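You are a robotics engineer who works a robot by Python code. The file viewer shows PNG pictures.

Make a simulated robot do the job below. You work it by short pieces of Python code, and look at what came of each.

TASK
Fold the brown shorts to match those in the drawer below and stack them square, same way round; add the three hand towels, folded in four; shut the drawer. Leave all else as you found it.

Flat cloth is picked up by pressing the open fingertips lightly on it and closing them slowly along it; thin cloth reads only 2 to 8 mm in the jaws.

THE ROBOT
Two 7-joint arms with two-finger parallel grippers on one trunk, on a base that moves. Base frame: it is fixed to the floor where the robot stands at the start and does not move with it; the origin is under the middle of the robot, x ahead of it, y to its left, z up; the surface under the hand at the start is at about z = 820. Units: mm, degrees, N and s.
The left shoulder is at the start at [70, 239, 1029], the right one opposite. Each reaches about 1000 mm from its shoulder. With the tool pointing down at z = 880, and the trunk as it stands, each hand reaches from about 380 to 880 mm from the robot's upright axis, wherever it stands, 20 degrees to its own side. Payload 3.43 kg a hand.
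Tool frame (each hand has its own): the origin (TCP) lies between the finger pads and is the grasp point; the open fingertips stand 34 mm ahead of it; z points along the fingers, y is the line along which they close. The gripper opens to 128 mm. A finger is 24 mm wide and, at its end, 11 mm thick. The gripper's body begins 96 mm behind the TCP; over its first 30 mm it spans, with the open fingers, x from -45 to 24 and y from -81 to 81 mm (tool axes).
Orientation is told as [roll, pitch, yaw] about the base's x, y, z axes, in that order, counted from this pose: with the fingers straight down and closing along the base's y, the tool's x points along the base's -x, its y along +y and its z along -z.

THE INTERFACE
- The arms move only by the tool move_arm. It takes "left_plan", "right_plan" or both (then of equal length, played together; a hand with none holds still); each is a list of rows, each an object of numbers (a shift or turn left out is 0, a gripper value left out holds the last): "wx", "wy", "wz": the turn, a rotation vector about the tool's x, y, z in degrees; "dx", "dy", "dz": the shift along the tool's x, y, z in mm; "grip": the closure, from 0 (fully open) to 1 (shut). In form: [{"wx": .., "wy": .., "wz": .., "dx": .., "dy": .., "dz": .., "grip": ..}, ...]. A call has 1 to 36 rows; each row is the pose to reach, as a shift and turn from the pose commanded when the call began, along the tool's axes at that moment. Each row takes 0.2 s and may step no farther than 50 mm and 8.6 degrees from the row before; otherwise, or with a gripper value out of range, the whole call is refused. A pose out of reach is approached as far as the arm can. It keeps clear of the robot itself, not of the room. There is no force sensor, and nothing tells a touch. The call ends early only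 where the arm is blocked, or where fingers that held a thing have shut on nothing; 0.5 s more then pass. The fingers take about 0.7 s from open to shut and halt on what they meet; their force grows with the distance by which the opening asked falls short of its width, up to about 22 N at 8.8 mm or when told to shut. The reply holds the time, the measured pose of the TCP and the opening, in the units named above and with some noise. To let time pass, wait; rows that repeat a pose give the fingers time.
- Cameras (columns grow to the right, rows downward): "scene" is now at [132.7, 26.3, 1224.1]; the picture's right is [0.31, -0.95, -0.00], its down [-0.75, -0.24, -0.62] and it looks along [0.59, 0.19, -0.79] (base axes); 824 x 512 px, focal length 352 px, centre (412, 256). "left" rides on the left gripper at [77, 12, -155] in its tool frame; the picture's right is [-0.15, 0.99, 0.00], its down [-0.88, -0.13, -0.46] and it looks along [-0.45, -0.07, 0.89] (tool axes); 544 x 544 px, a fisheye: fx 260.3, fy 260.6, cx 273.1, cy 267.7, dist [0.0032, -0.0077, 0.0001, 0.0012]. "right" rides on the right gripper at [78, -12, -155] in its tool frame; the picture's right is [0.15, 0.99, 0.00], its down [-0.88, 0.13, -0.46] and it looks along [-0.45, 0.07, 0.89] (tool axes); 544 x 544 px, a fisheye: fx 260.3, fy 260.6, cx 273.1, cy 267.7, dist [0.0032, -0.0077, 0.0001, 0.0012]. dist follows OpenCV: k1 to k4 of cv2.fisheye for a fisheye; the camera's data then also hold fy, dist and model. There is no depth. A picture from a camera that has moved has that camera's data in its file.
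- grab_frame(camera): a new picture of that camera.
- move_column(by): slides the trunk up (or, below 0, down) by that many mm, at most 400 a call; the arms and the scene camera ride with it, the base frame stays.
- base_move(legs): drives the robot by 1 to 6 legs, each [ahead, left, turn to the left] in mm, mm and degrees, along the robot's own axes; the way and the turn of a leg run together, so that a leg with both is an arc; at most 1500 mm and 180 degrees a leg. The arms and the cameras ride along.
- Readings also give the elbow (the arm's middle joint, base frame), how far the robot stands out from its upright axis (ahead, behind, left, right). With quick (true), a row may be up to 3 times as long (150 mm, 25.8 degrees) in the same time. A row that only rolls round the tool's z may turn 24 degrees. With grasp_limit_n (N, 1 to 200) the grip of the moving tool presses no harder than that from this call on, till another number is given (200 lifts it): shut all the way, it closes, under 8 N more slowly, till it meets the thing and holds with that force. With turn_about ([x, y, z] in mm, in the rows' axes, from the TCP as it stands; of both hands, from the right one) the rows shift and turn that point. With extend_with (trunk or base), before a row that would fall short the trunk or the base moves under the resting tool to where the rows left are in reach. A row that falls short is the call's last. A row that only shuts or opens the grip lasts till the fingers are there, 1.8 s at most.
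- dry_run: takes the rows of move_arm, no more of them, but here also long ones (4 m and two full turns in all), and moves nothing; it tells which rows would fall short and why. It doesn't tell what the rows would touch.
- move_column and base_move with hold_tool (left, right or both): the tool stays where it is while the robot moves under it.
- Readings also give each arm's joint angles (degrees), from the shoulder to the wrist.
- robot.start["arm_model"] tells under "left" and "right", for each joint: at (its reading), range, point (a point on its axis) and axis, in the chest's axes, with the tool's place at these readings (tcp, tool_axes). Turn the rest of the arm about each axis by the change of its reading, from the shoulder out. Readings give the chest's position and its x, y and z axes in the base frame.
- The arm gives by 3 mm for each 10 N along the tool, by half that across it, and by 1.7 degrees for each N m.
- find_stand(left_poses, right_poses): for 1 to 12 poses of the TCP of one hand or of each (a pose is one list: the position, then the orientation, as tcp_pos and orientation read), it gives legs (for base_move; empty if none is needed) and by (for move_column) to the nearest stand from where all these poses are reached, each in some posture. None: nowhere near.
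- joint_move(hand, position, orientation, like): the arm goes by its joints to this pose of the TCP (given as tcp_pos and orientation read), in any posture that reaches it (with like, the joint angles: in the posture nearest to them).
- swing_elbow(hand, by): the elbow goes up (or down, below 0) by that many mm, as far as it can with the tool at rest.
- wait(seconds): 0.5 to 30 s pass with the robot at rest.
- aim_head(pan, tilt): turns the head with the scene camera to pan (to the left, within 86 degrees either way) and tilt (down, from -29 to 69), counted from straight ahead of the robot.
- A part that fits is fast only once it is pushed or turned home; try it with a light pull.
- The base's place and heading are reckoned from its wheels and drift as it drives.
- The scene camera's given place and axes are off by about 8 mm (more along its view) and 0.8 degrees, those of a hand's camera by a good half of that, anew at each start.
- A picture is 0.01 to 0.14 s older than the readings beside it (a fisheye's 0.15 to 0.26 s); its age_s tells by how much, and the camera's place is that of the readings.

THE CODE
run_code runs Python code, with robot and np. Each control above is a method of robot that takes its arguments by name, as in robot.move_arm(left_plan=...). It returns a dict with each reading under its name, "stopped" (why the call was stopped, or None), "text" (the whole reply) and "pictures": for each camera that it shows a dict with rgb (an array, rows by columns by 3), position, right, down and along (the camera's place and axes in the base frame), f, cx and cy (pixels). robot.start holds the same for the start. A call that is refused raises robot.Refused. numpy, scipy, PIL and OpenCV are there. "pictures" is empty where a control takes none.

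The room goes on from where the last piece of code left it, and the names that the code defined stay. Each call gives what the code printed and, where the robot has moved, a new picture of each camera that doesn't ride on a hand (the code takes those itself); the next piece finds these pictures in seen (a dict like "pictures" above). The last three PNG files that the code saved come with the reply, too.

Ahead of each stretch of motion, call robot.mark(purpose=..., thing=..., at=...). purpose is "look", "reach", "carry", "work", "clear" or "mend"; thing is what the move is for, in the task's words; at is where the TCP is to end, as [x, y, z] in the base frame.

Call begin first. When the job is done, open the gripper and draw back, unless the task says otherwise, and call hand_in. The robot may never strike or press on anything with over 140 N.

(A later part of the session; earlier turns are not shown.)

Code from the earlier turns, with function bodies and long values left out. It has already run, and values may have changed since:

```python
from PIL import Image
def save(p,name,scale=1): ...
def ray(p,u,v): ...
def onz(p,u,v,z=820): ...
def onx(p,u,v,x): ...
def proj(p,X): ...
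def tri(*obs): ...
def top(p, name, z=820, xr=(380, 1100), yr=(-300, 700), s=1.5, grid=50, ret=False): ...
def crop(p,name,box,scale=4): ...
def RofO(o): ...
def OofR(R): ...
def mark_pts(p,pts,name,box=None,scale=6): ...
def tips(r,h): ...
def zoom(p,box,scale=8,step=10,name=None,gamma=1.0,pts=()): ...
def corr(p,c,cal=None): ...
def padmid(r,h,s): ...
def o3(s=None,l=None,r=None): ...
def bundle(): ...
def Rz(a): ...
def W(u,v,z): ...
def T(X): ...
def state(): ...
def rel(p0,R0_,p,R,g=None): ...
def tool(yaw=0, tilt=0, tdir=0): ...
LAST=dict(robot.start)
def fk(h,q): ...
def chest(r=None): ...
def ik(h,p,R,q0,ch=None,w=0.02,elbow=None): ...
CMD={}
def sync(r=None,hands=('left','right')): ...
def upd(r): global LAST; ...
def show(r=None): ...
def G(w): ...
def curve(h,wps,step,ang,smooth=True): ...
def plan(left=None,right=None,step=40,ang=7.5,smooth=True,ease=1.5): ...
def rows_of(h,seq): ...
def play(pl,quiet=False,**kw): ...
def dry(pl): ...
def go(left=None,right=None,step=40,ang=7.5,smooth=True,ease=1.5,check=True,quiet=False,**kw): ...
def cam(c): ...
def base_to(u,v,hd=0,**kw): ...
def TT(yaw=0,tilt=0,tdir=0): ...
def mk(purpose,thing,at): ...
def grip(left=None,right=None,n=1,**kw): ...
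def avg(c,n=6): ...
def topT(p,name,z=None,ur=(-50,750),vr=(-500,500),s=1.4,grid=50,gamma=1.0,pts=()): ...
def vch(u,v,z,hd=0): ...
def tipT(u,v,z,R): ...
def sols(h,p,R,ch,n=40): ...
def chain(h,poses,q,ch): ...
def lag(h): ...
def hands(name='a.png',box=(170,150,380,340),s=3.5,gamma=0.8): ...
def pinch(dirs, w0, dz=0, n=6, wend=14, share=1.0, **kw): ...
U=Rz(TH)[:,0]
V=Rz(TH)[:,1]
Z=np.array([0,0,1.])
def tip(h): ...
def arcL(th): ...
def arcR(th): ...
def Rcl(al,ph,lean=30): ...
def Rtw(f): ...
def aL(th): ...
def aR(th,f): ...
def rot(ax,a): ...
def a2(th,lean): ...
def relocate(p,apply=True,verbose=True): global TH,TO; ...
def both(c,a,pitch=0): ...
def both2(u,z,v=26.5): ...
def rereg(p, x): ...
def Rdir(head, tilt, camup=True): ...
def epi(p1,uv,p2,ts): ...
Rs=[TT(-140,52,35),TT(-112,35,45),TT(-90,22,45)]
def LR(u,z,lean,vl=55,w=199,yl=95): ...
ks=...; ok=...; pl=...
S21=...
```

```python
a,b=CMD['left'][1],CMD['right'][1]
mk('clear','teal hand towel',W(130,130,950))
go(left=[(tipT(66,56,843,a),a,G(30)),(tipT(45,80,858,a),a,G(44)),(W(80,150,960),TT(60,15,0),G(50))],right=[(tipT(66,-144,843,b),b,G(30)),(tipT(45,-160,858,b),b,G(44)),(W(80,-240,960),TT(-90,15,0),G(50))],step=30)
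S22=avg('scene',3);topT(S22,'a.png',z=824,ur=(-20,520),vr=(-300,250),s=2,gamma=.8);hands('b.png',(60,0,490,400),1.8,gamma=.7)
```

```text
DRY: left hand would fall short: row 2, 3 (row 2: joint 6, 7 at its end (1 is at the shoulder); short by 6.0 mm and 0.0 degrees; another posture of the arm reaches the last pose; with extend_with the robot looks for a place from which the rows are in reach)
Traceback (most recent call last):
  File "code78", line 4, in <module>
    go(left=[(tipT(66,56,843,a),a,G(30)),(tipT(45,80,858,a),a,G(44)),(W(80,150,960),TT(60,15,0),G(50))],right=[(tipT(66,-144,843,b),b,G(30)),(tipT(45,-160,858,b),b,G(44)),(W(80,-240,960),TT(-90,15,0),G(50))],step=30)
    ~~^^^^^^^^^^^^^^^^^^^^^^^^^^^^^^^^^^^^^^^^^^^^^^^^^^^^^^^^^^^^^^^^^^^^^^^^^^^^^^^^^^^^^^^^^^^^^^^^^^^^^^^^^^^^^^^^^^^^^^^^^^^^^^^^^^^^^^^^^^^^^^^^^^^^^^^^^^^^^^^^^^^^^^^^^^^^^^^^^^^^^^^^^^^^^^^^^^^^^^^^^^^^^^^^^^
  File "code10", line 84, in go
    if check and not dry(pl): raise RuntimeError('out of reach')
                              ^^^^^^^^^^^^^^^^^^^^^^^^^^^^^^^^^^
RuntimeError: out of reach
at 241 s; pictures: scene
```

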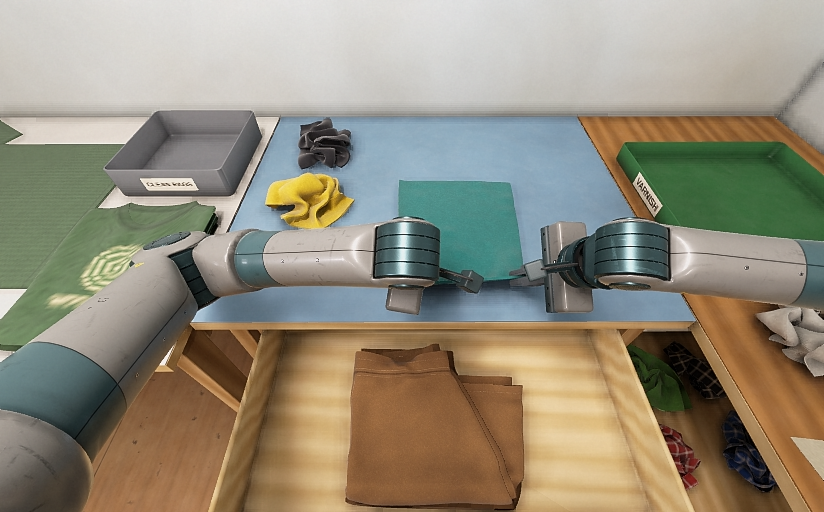

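```python
a2_=rot(V,-26)@TT(70);a3=rot(V,-20)@TT(55)
mk('clear','teal hand towel',W(130,150,960))
go(left=[(tipT(68,56,843,a2_),a2_,G(30)),(tipT(50,80,858,a3),a3,G(44)),(W(130,160,965),TT(0,12,0),G(50))],right=[(tipT(68,-144,843,b),b,G(30)),(tipT(50,-160,858,b),b,G(44)),(W(130,-250,965),TT(-90,12,0),G(50))],step=30)
S22=avg('scene',3);topT(S22,'a.png',z=824,ur=(-20,520),vr=(-300,250),s=2,gamma=.8);hands('b.png',(60,0,490,400),1.8,gamma=.7)
```

```text
left T [130.2 160.8 965.3] o [  0.2 -11.7  -0.1] w 50.2 q [ 87.  32. -84. 113.  78. -94.  81.] elbowT [  -3.  488. 1167.]
right T [ 130.1 -250.   964.5] o [ 11.8   0.2 -89.8] w 50.2 q [  84.   56.  -79.  116. -101.   90.  -31.] elbowT [-119. -523. 1160.]
t 243.9 baseT [-459.7   52.9] -0.3 chest z 1181.3 stopped None
at 244 s; pictures: scene, a.png, b.png
```

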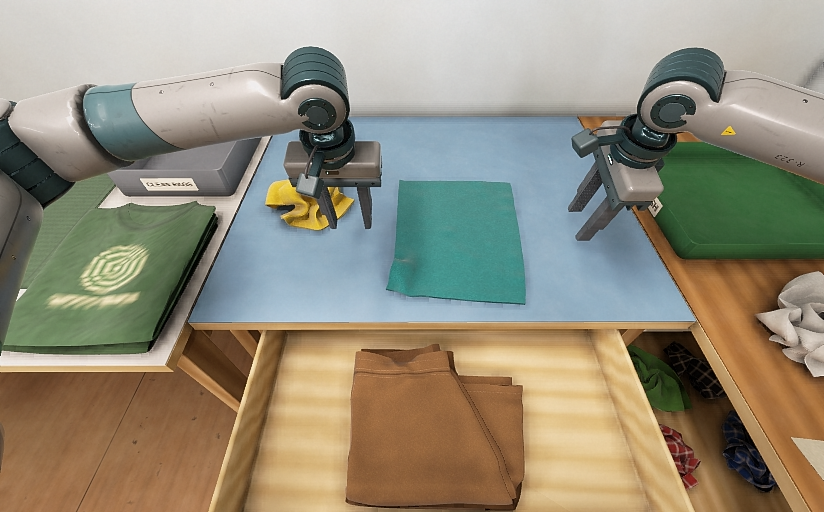

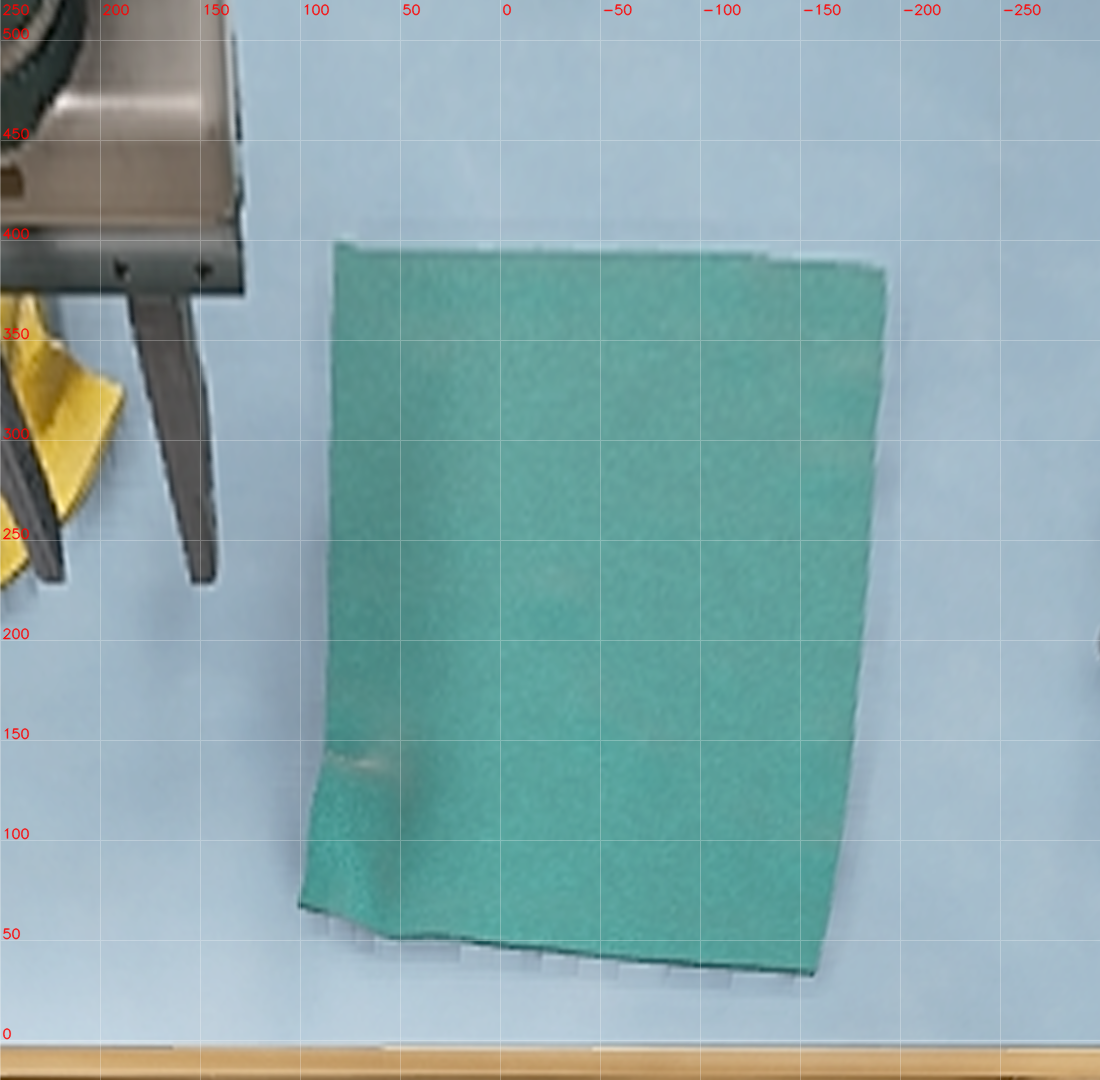

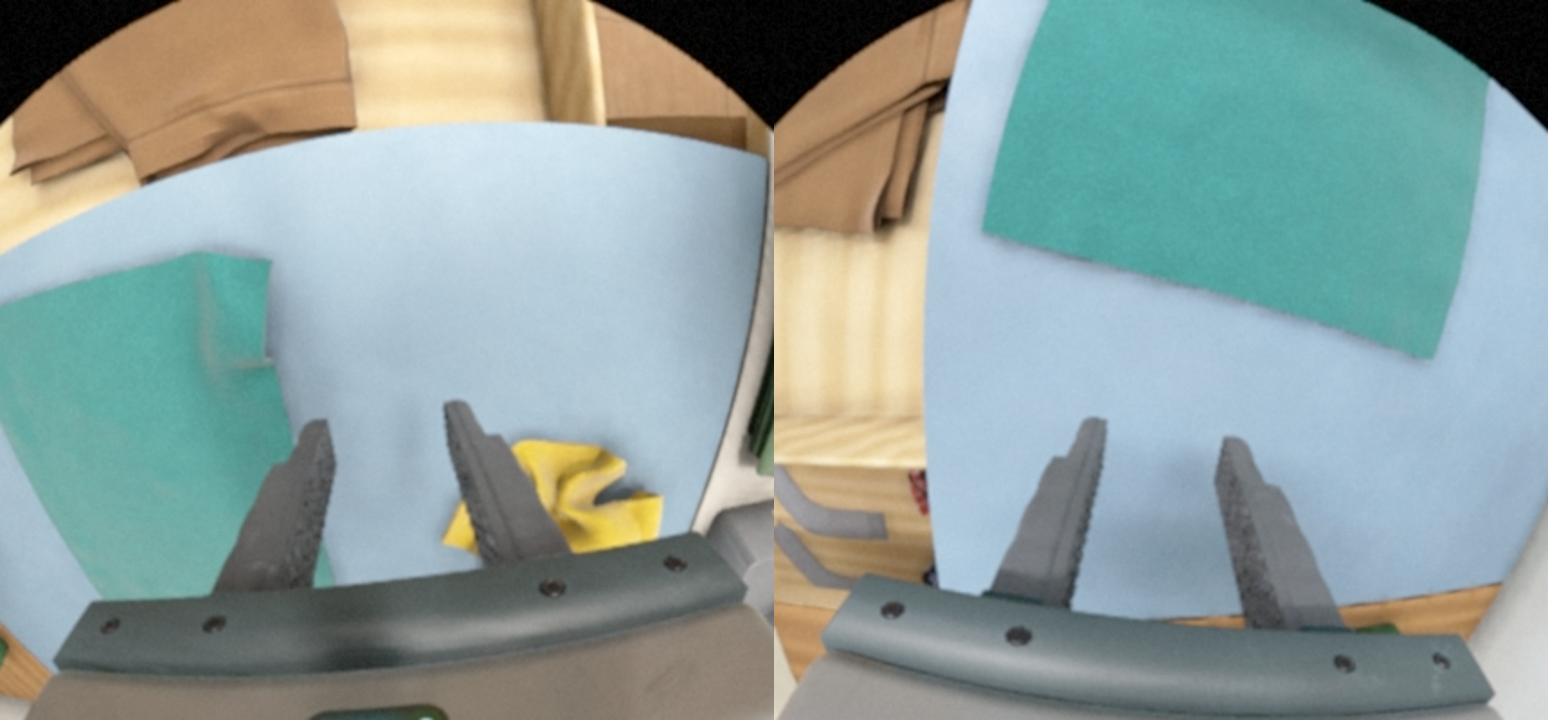

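```python
RA=TT(-96);RB=TT(-95)
mk('reach','teal hand towel',tipT(80,78,823,RA))
go(left=[(tipT(95,110,900,RA),TT(-60,4,0),G(48)),(tipT(80,78,852,RA),RA,G(48))],right=[(tipT(85,-185,895,RB),TT(-93,4,0),G(48)),(tipT(56,-137,852,RB),RB,G(48))],step=35,quiet=True)
Lc=avg('left',3);Rc=avg('right',3);gp=[W(65,100,824),W(33,-158,824),W(52,55,824)]
Image.fromarray(np.hstack([zoom(Lc,(190,150,370,330),4,20,gamma=.7,pts=gp),zoom(Rc,(190,150,370,330),4,20,gamma=.7,pts=gp)])).save('a.png')
```

```text
at 247 s; pictures: scene, a.png
```

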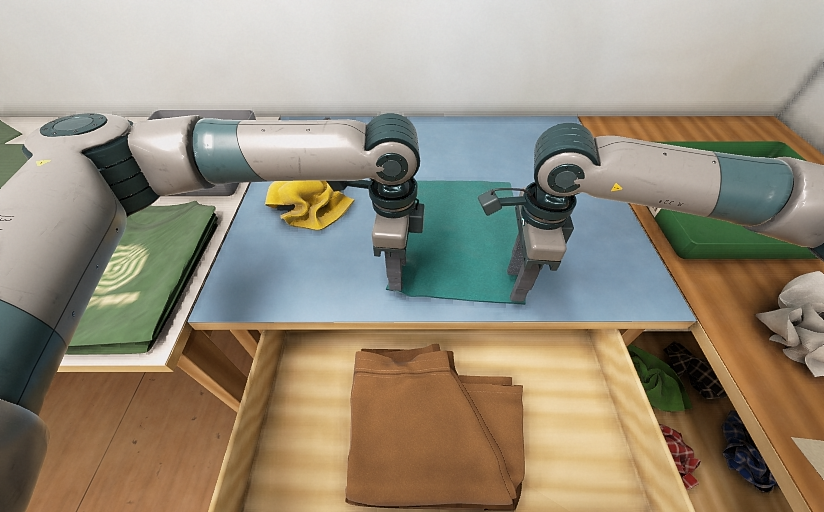

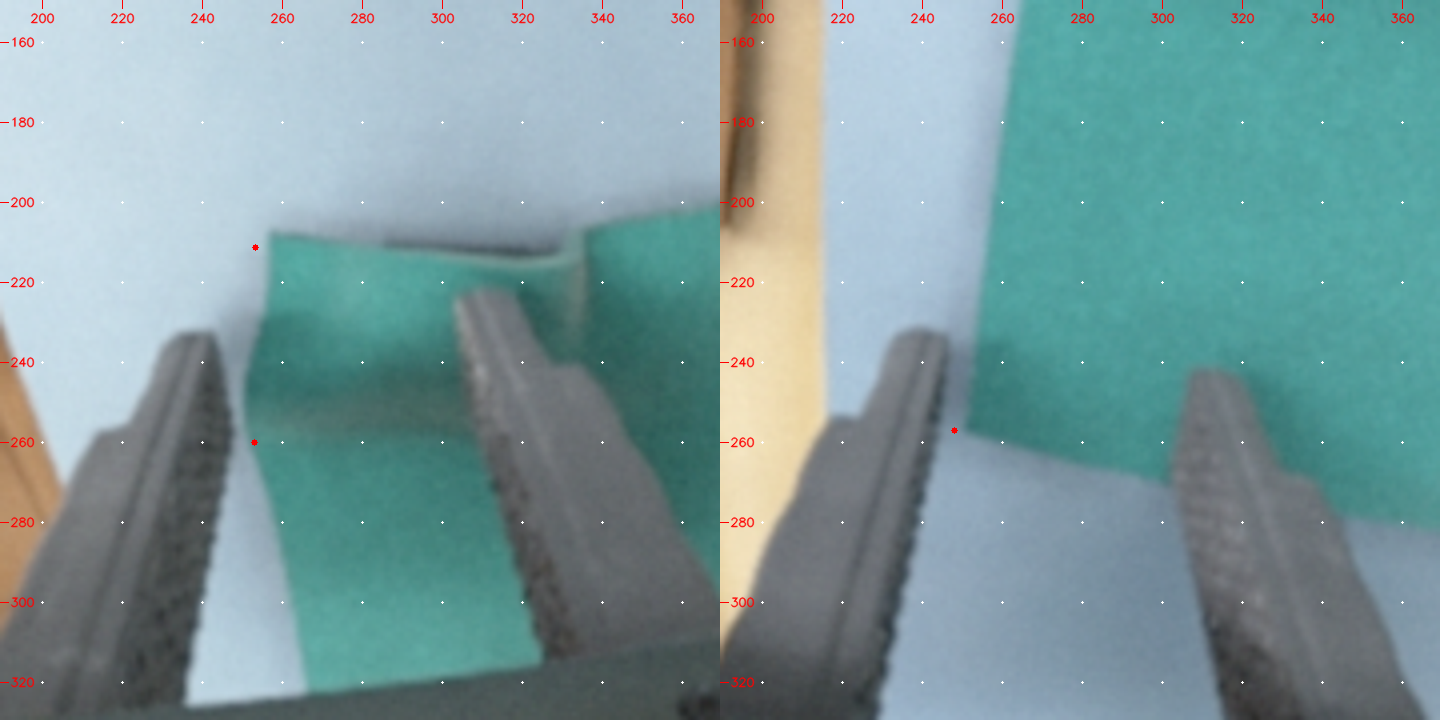

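```python
go(left=[(tipT(81,79,820.5,RA),)],right=[(tipT(58,-137,820.5,RB),)],step=15,quiet=True);print(lag('left'),lag('right'))
mk('work','teal hand towel',tipT(355,63,835,RA))
pinch({'left':Rz(-6)@U,'right':Rz(-5)@U},48,dz=0,n=5);print(LAST['left_grip_width'],LAST['right_grip_width']);hands('a.png')
go(left=[(CMD['left'][0]+45*Z+10*U,)],right=[(CMD['right'][0]+45*Z+10*U,)],step=22);hands('b.png',(100,60,450,380),2.2);print(tip('left'),tip('right'))
```

```text
[-0.1  0.4  2.5] [ 0.1 -0.2  2.6]
5.2 5.2
left T [112.7  77.7 899.5] o [  0.   -0.2 -96.1] w 5.2 q [ 85.  20. -90. 102.  85. -89. -14.] elbowT [  27.  408. 1148.]
right T [  89.4 -138.5  899.1] o [  0.    0.1 -95. ] w 5.2 q [ 80.  42. -84. 115. -97.  93. -13.] elbowT [ -50. -448. 1125.]
t 252.2 baseT [-459.7   52.9] -0.3 chest z 1181.1 stopped None
[112.4  76.8 865.5] [  89.4 -138.9  865.5]
at 252 s; pictures: scene, a.png, b.png
```

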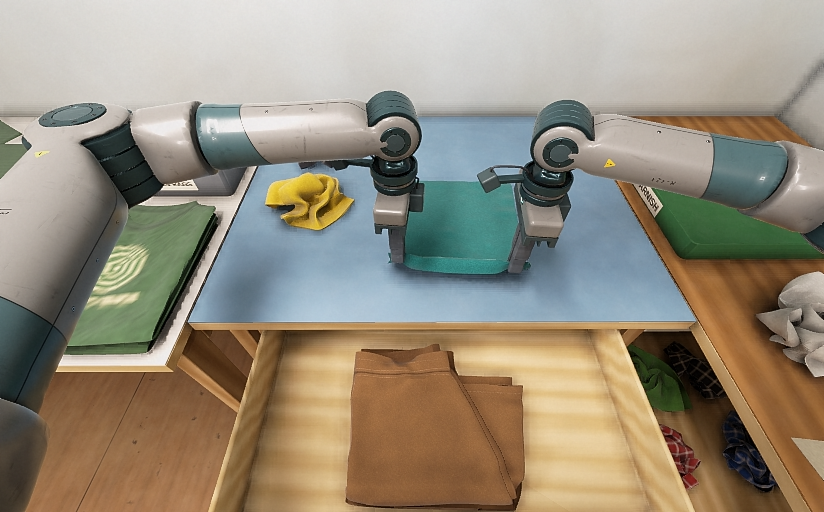

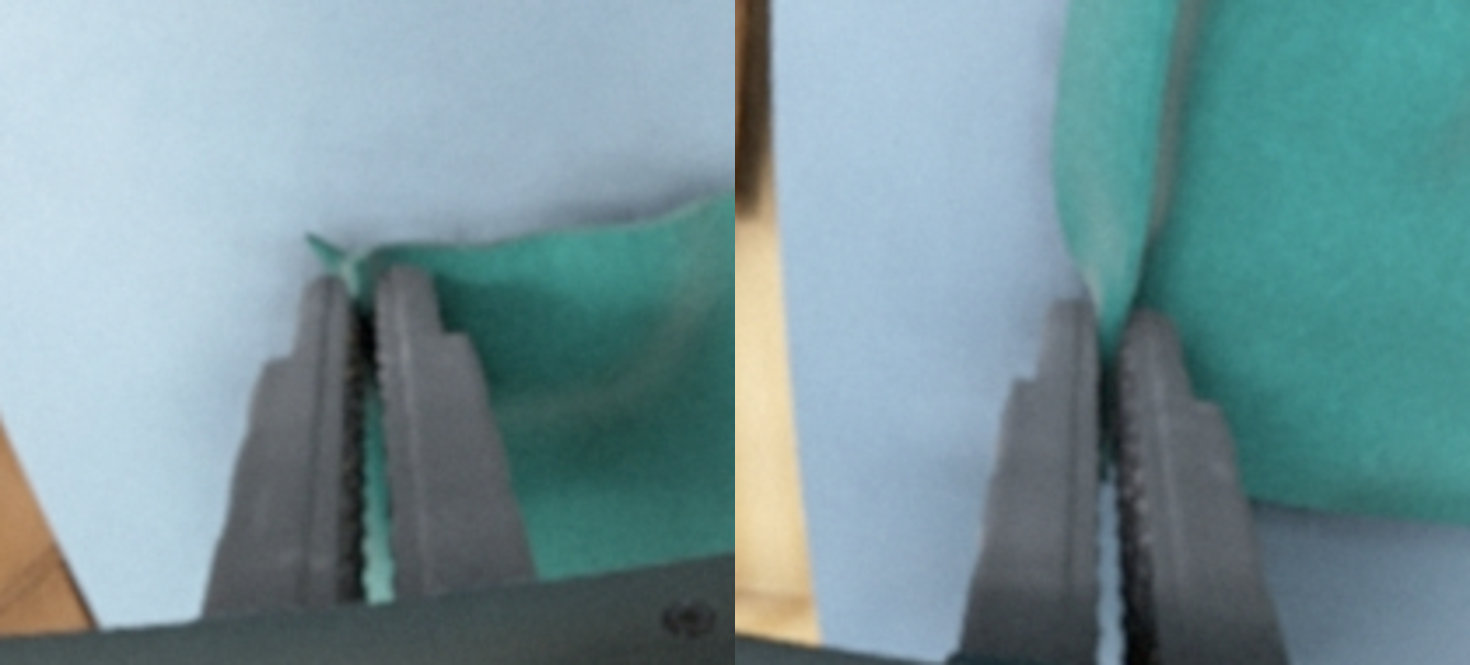

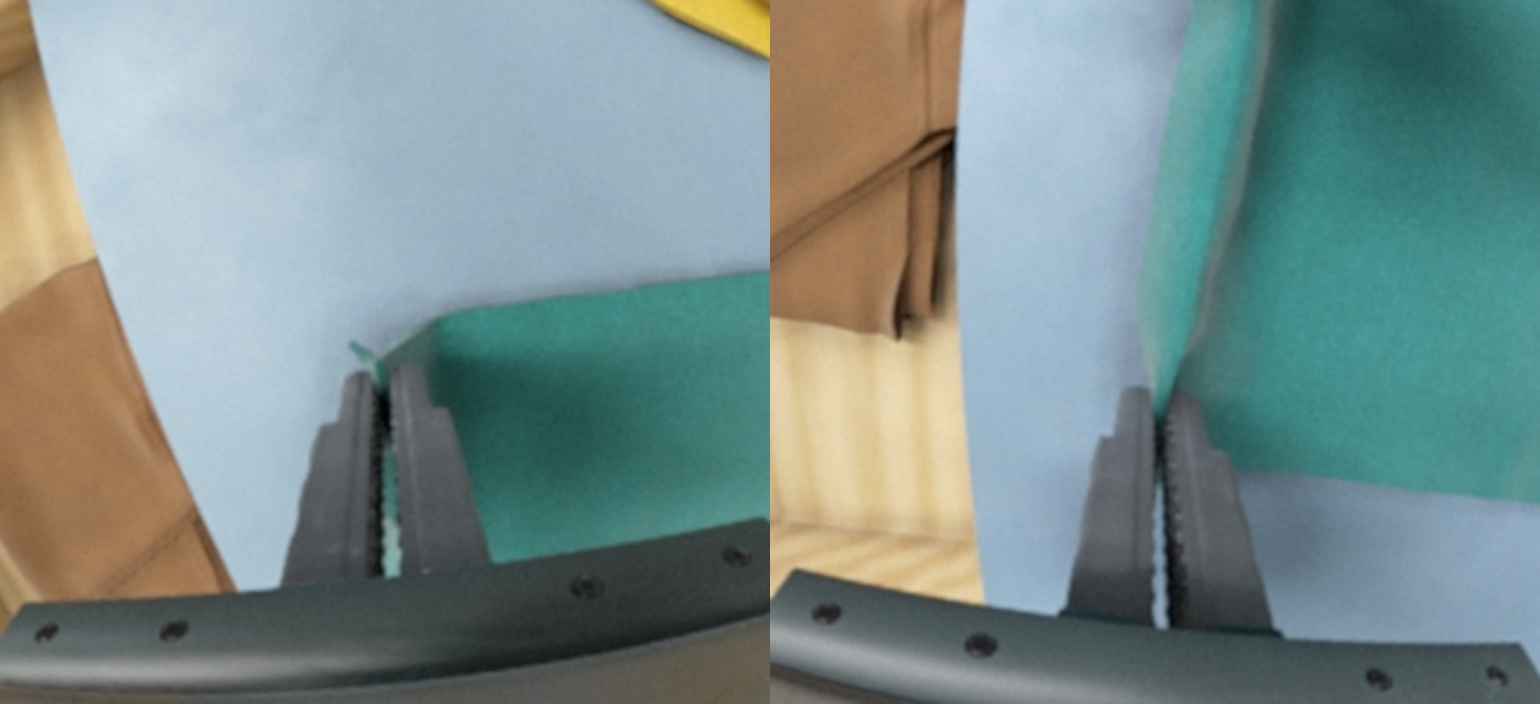

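```python
def arc(p0,p1,th,k=0.85,z0=824,z1=838):
    p0=np.array(p0,float);p1=np.array(p1,float);a=np.radians(th);f=(1-np.cos(a))/2
    q=p0+(p1-p0)*f;return (q[0],q[1],z0+(z1-z0)*f+k*np.linalg.norm(p1-p0)/2*np.sin(a))
def wl(th):
    R=rot(V,-10*th/180)@TT(-96+4*th/180);return (tipT(*arc((102,77),(359,62),th),R),R)
def wr(th):
    R=rot(V,-4*th/180)@TT(-95+3*th/180);return (tipT(*arc((80,-139),(350,-166),th),R),R)
ths=(55,90,125,155,180)
go(left=[wl(t) for t in ths],right=[wr(t) for t in ths],step=26,ease=2.5)
S23=avg('scene',2);topT(S23,'a.png',z=826,ur=(100,520),vr=(-300,200),s=2.2,gamma=.8);hands('b.png',(130,90,430,370),2.5,gamma=.7)
```

```text
left T [353.9  61.7 872.1] o [  9.9   0.5 -91.9] w 5.2 q [ 84.   1. -91.  45.  80. -78. -47.] elbowT [  42.  269. 1139.]
right T [ 348.3 -166.6  872.1] o [  3.9   0.3 -91.9] w 5.2 q [  82.   21.  -84.   53. -100.   84.  -57.] elbowT [  22. -312. 1129.]
t 255.8 baseT [-459.7   52.9] -0.3 chest z 1180.6 stopped None
at 256 s; pictures: scene, a.png, b.png
```

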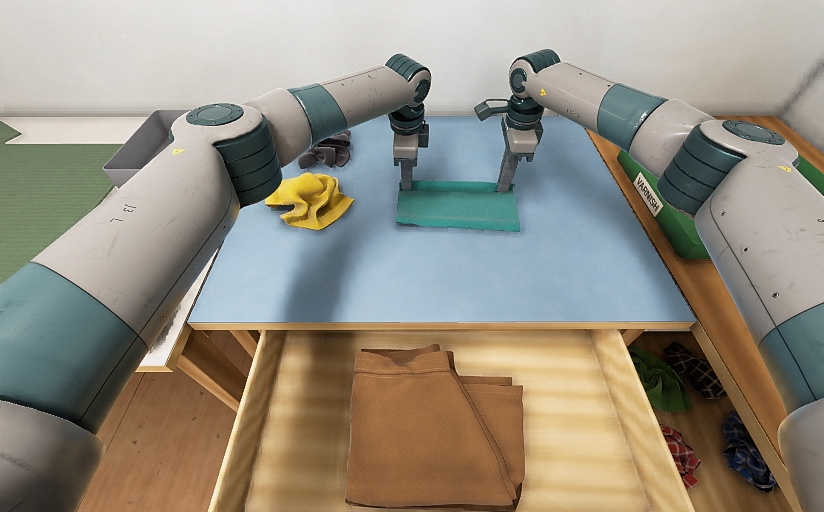

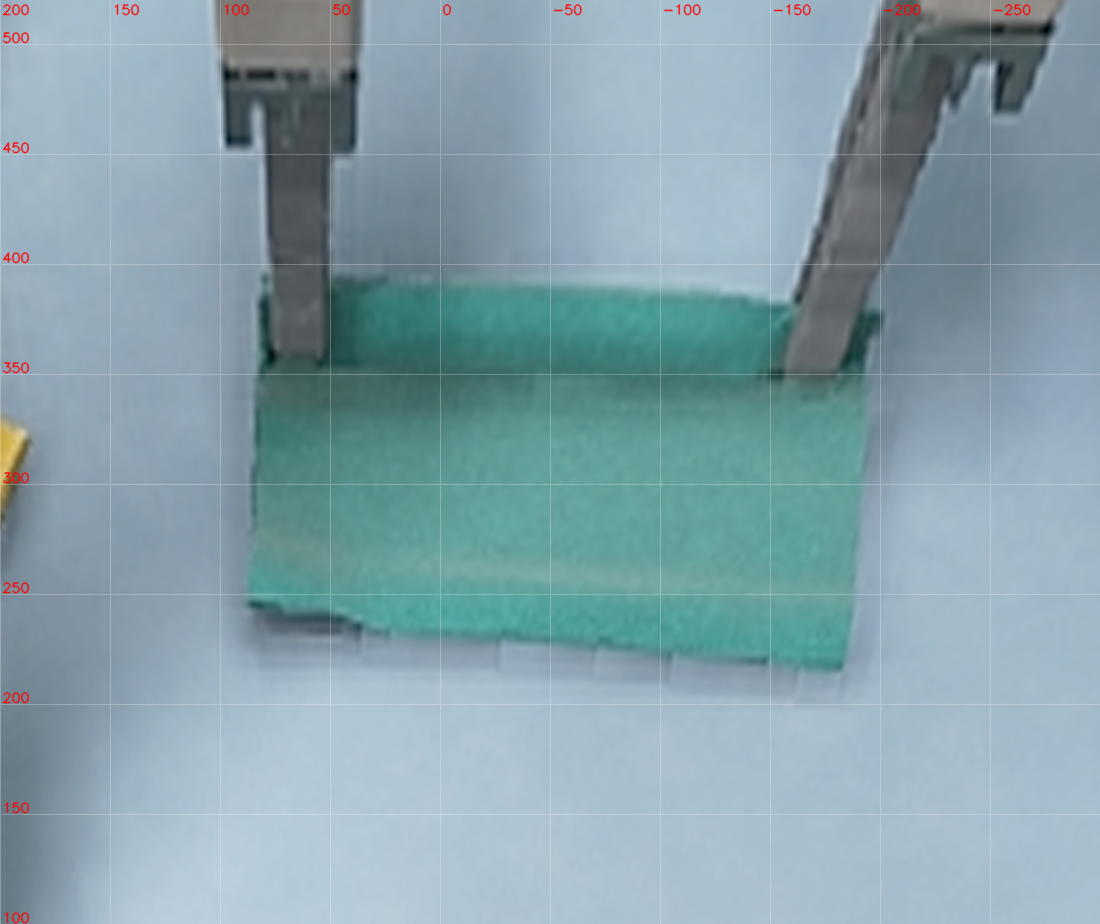

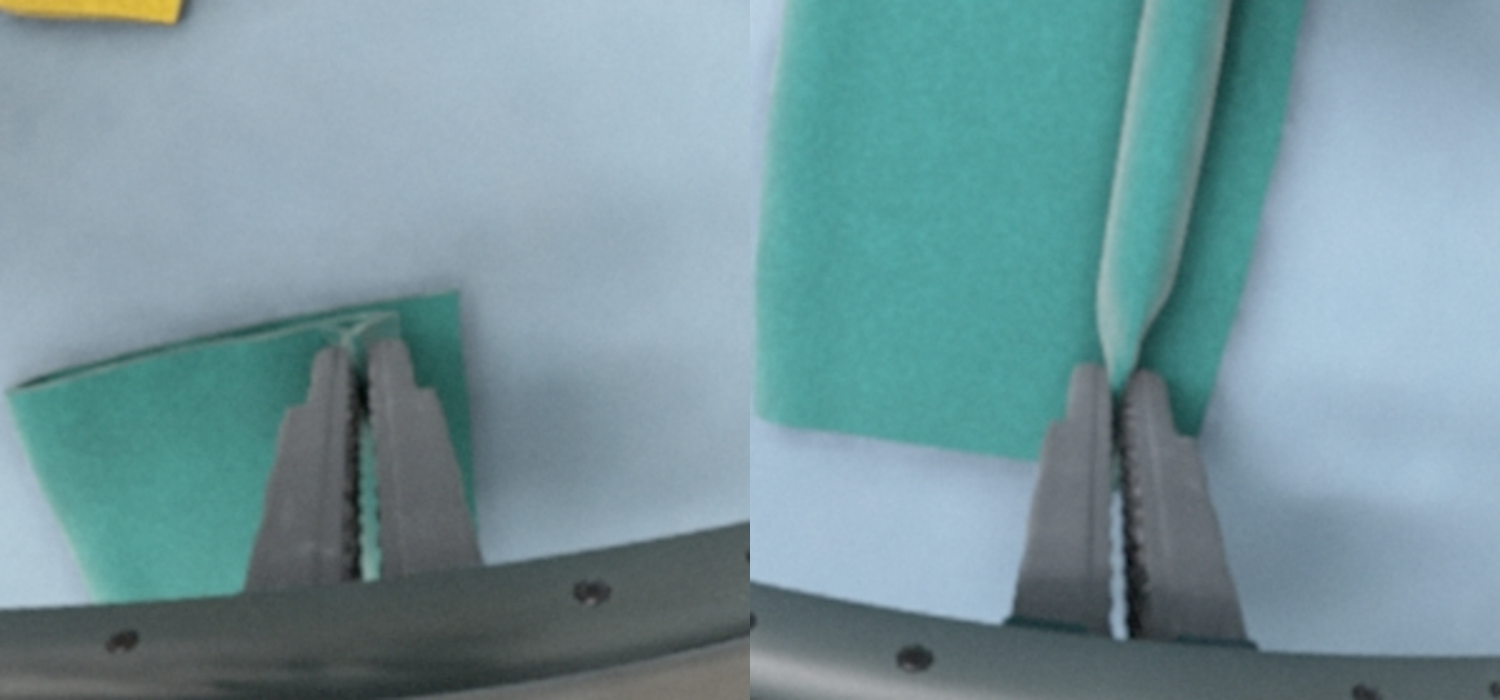

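```python
a,b=CMD['left'][1],CMD['right'][1];a2_=rot(V,-16)@TT(-92)
mk('clear','teal hand towel',W(250,230,990))
go(left=[(tipT(366,62,842,a),a,G(44)),(tipT(378,64,862,a2_),a2_,G(56)),(tipT(372,90,905,a2_),a2_,G(56)),(W(250,240,990),TT(-75,12,0),G(56))],
   right=[(tipT(358,-166,842,b),b,G(44)),(tipT(370,-167,862,b),b,G(56)),(tipT(362,-185,905,b),TT(-100,6,0),G(56)),(W(300,-270,960),TT(-140,6,0),G(56))],step=28)
S23=avg('scene',2);topT(S23,'a.png',z=828,ur=(100,520),vr=(-300,200),s=2.2,gamma=.8);hands('b.png',(60,0,490,400),1.8,gamma=.7)
```

```text
left T [250.4 241.1 989.4] o [ 11.6  -2.9 -75.2] w 55.9 q [ 93.  34. -88.  92.  82. -87. -18.] elbowT [ -13.  506. 1202.]
right T [ 300.1 -269.6  959.8] o [   4.1    4.7 -139.6] w 56.2 q [ 86.  38. -80.  72. -99.  91.  -7.] elbowT [ -29. -426. 1165.]
t 259.1 baseT [-459.7   52.9] -0.3 chest z 1181.2 stopped None
at 259 s; pictures: scene, a.png, b.png
```

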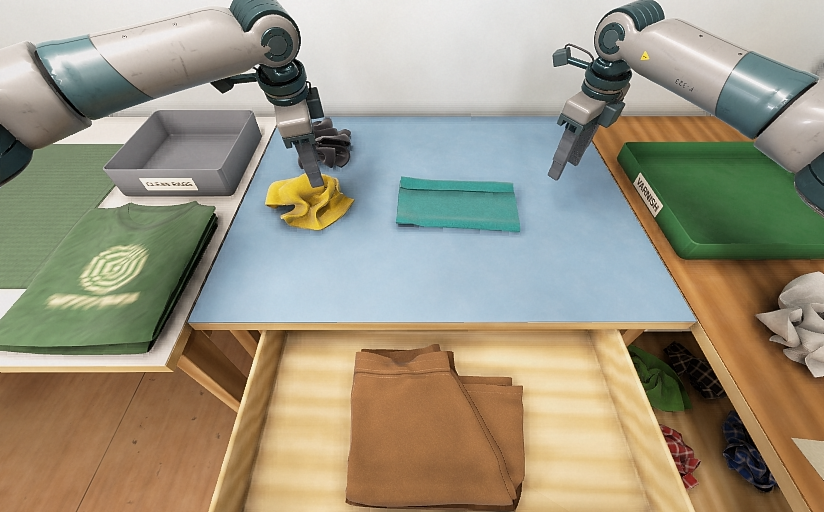

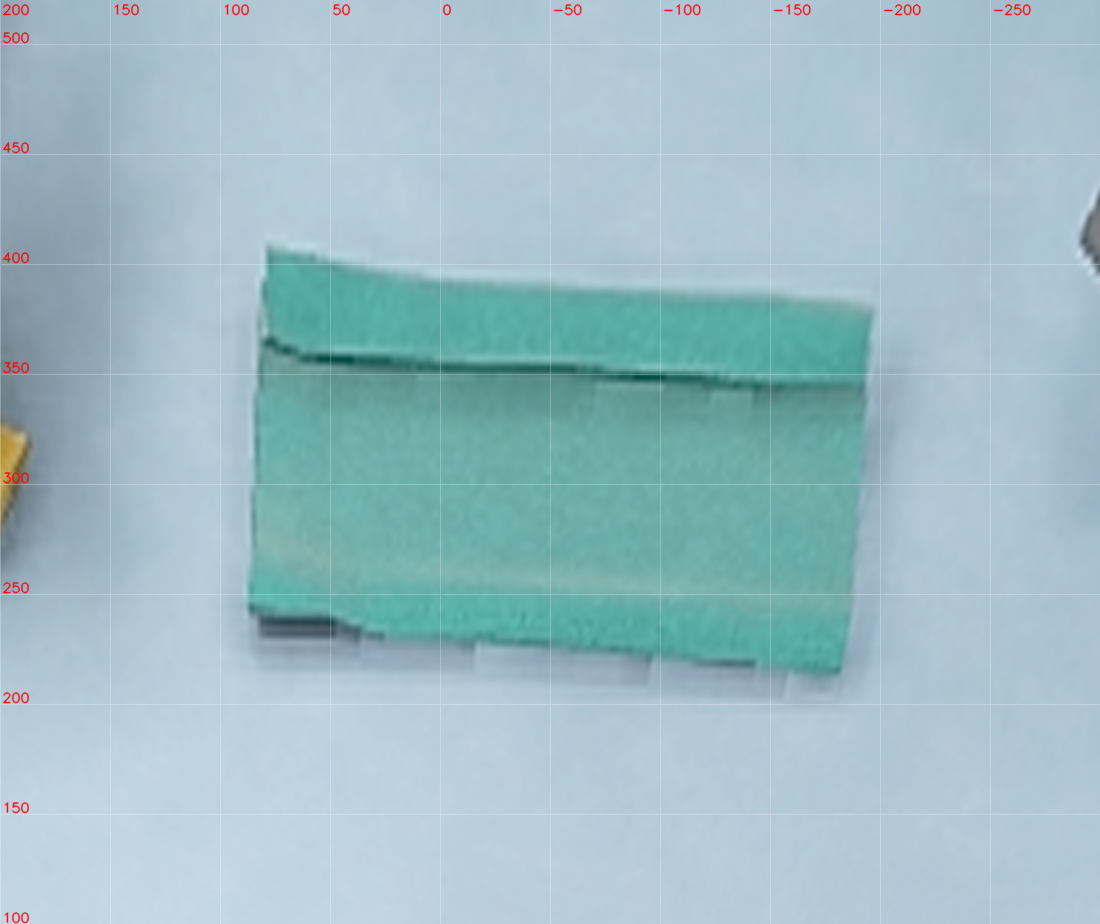

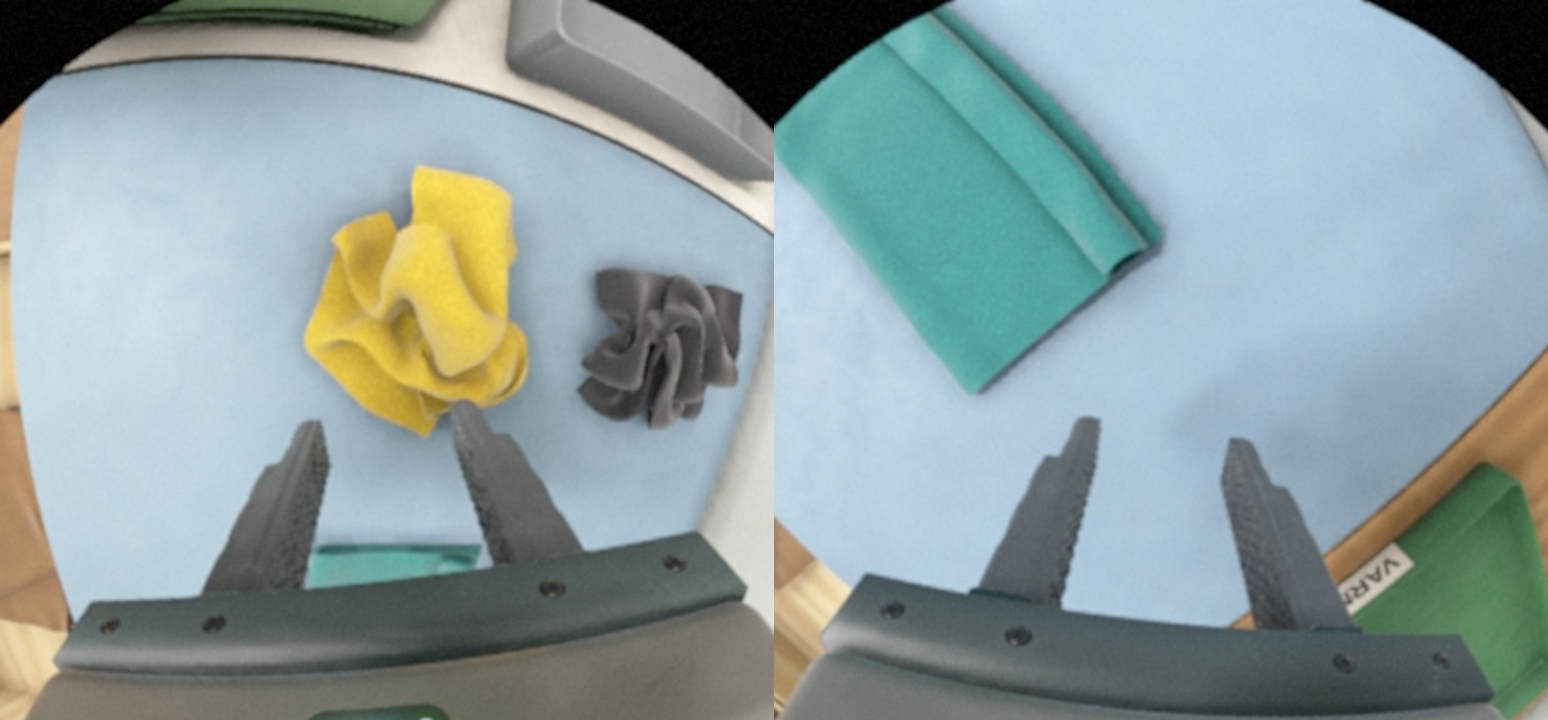

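```python
import inspect, time
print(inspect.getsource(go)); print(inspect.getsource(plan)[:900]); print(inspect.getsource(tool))
ps=avg('scene',4)
Image.fromarray(np.asarray(ps['rgb']).astype(np.uint8)).resize((1648,1024),Image.BICUBIC).save('s.png')
topT(ps,'t.png',ur=(-50,750),vr=(-480,480),s=1.5,gamma=0.8)
pl_=avg('left',3);pr_=avg('right',3)
Image.fromarray(np.hstack([zoom(pl_,(0,0,544,544),1.6,0,gamma=0.8),zoom(pr_,(0,0,544,544),1.6,0,gamma=0.8)])).save('h.png')
show()
```

```text
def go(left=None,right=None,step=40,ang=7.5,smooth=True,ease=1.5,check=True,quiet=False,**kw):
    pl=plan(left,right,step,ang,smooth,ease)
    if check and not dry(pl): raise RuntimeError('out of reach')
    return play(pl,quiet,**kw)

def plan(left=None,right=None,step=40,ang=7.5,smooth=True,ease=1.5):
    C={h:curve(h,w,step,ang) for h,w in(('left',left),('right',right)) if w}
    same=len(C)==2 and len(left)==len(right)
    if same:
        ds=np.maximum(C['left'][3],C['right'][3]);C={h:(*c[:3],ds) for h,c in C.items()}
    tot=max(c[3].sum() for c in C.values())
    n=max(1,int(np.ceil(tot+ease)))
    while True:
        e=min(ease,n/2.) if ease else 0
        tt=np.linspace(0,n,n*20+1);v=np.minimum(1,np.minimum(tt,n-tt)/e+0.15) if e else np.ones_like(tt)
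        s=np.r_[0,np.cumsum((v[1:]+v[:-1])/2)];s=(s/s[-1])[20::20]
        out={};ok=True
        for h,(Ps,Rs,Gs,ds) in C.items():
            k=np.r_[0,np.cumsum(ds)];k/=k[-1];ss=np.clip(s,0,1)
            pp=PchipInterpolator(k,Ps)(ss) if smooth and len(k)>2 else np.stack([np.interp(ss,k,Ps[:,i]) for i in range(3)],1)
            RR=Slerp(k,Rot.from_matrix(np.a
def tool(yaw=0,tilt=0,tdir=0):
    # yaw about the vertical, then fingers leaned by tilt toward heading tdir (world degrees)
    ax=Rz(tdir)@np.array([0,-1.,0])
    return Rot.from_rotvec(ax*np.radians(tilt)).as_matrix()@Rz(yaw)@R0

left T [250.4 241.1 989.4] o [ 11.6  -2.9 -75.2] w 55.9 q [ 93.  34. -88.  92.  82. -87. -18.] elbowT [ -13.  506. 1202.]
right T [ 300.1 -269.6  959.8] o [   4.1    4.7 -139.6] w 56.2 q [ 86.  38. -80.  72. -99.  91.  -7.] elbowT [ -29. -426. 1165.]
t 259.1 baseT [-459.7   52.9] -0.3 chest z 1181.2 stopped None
at 259 s; pictures: s.png, t.png, h.png
```

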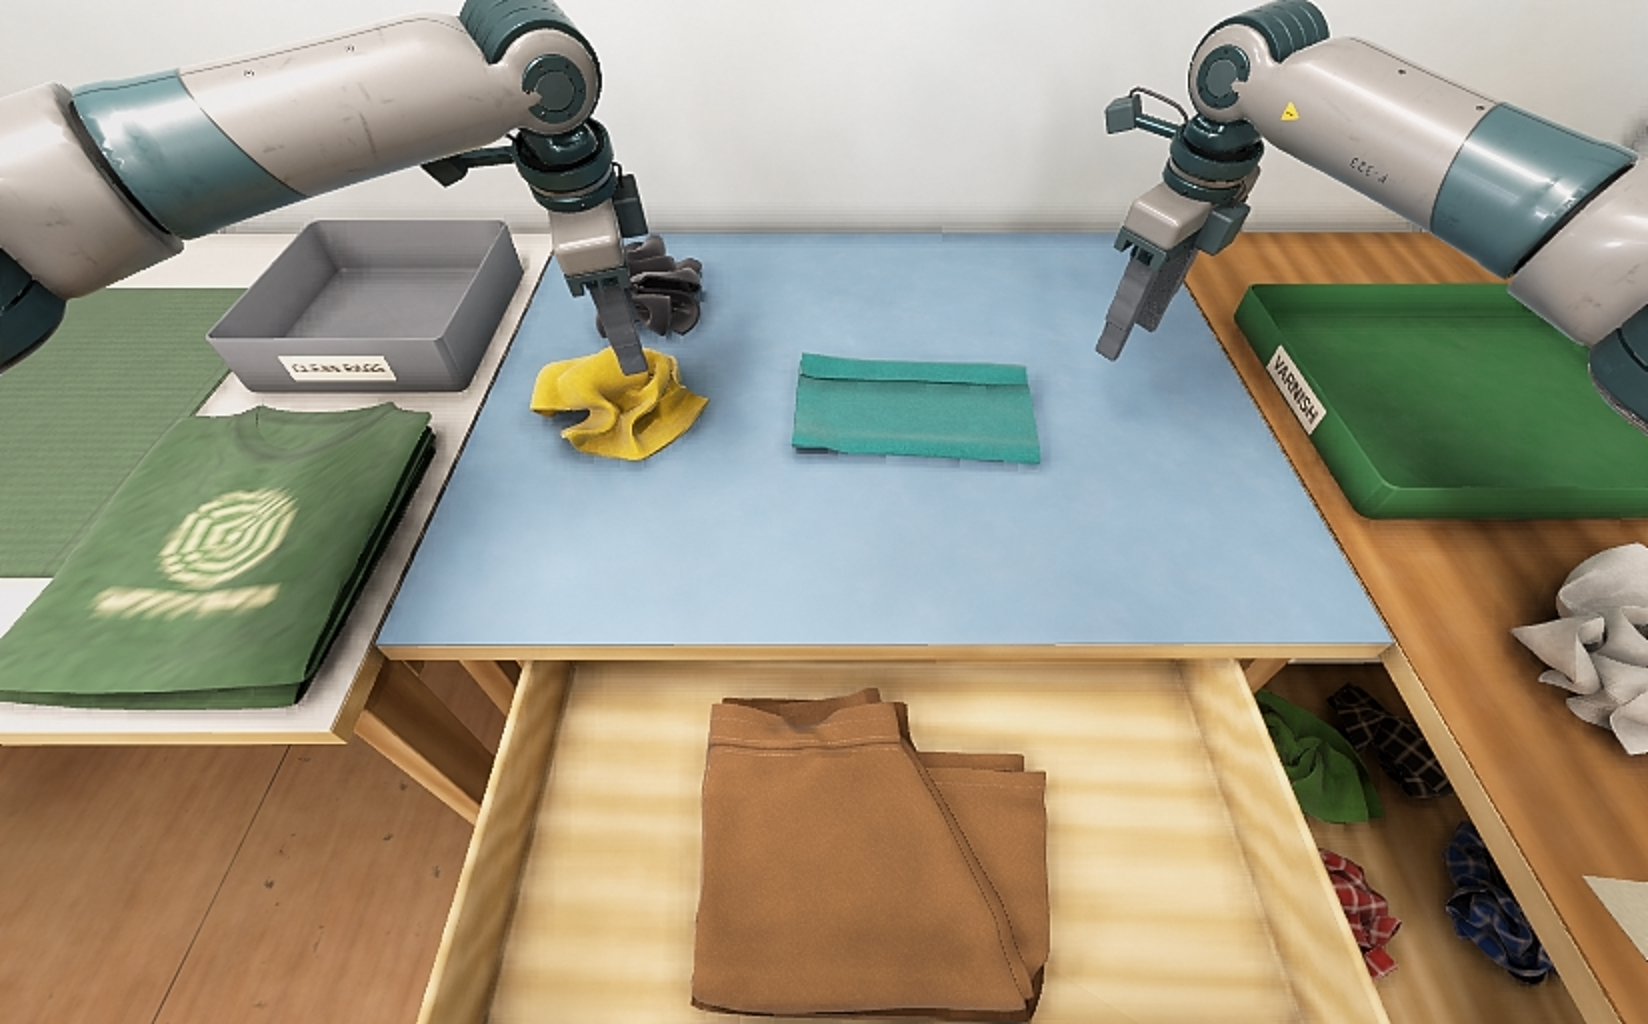

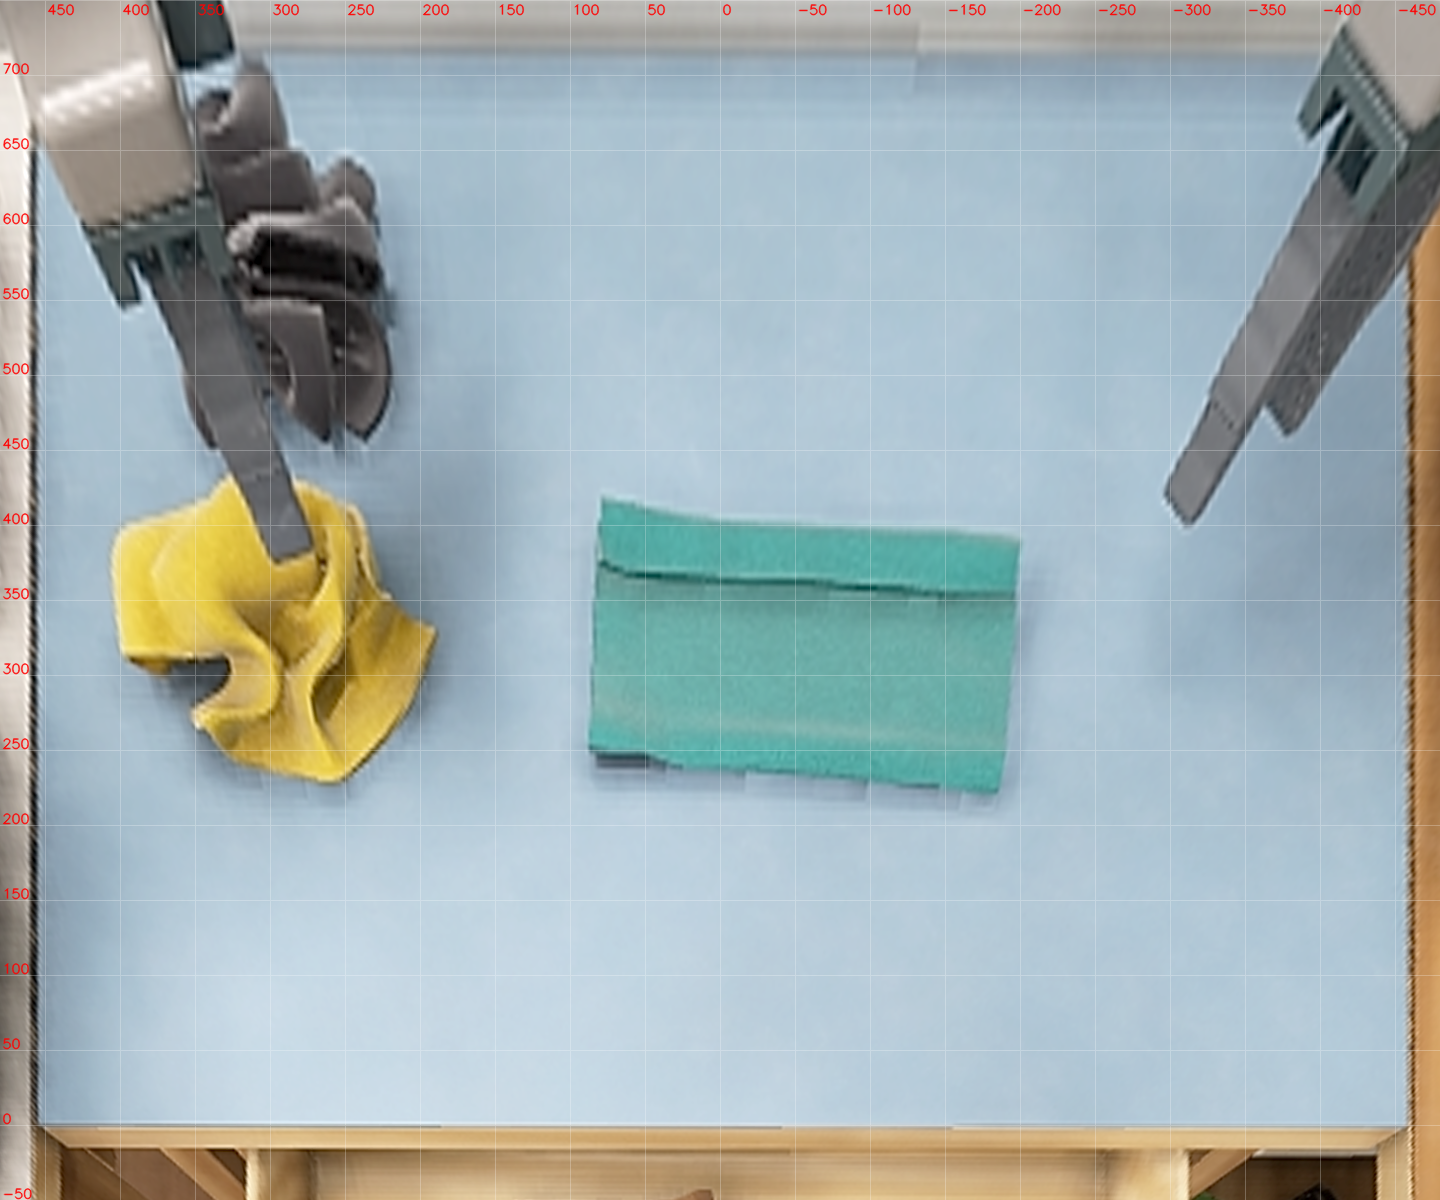

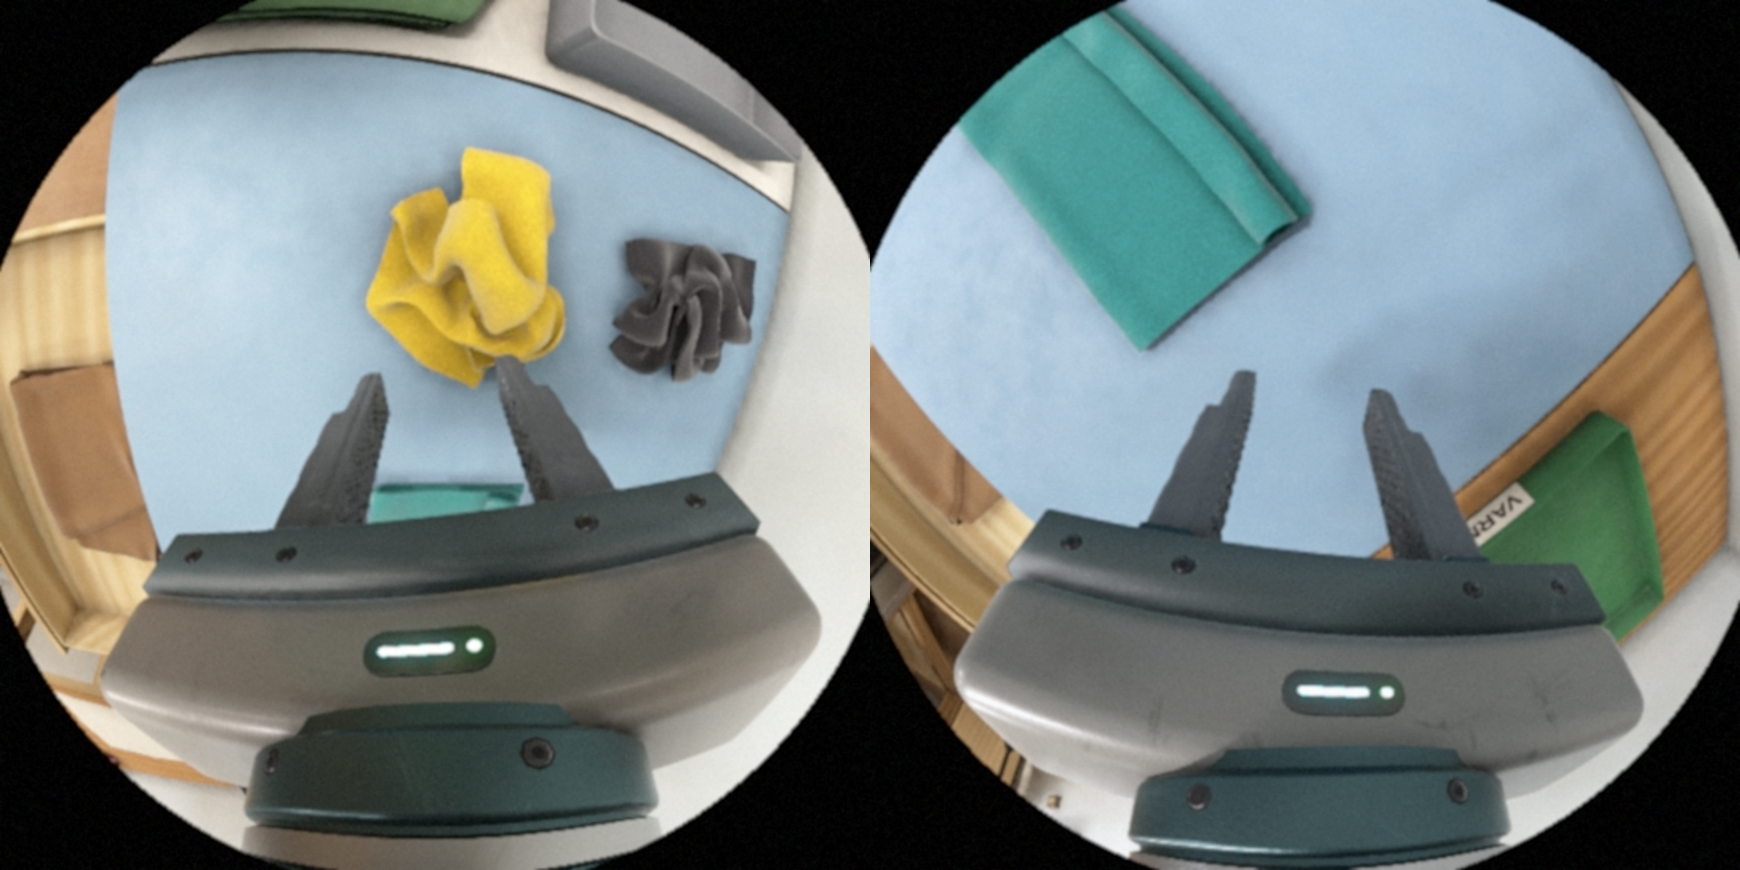

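```python
ps=avg('scene',6);pr_=avg('right',6);pl_=avg('left',6)
a=zoom(ps,(385,165,535,240),9,10,'a.png',gamma=0.8)
b=zoom(pr_,(150,90,300,230),7,10,'b.png',gamma=0.8)
c=zoom(pl_,(225,290,335,335),9,10,'c.png',gamma=0.8)
```

```text
at 259 s; pictures: a.png, b.png, c.png
```

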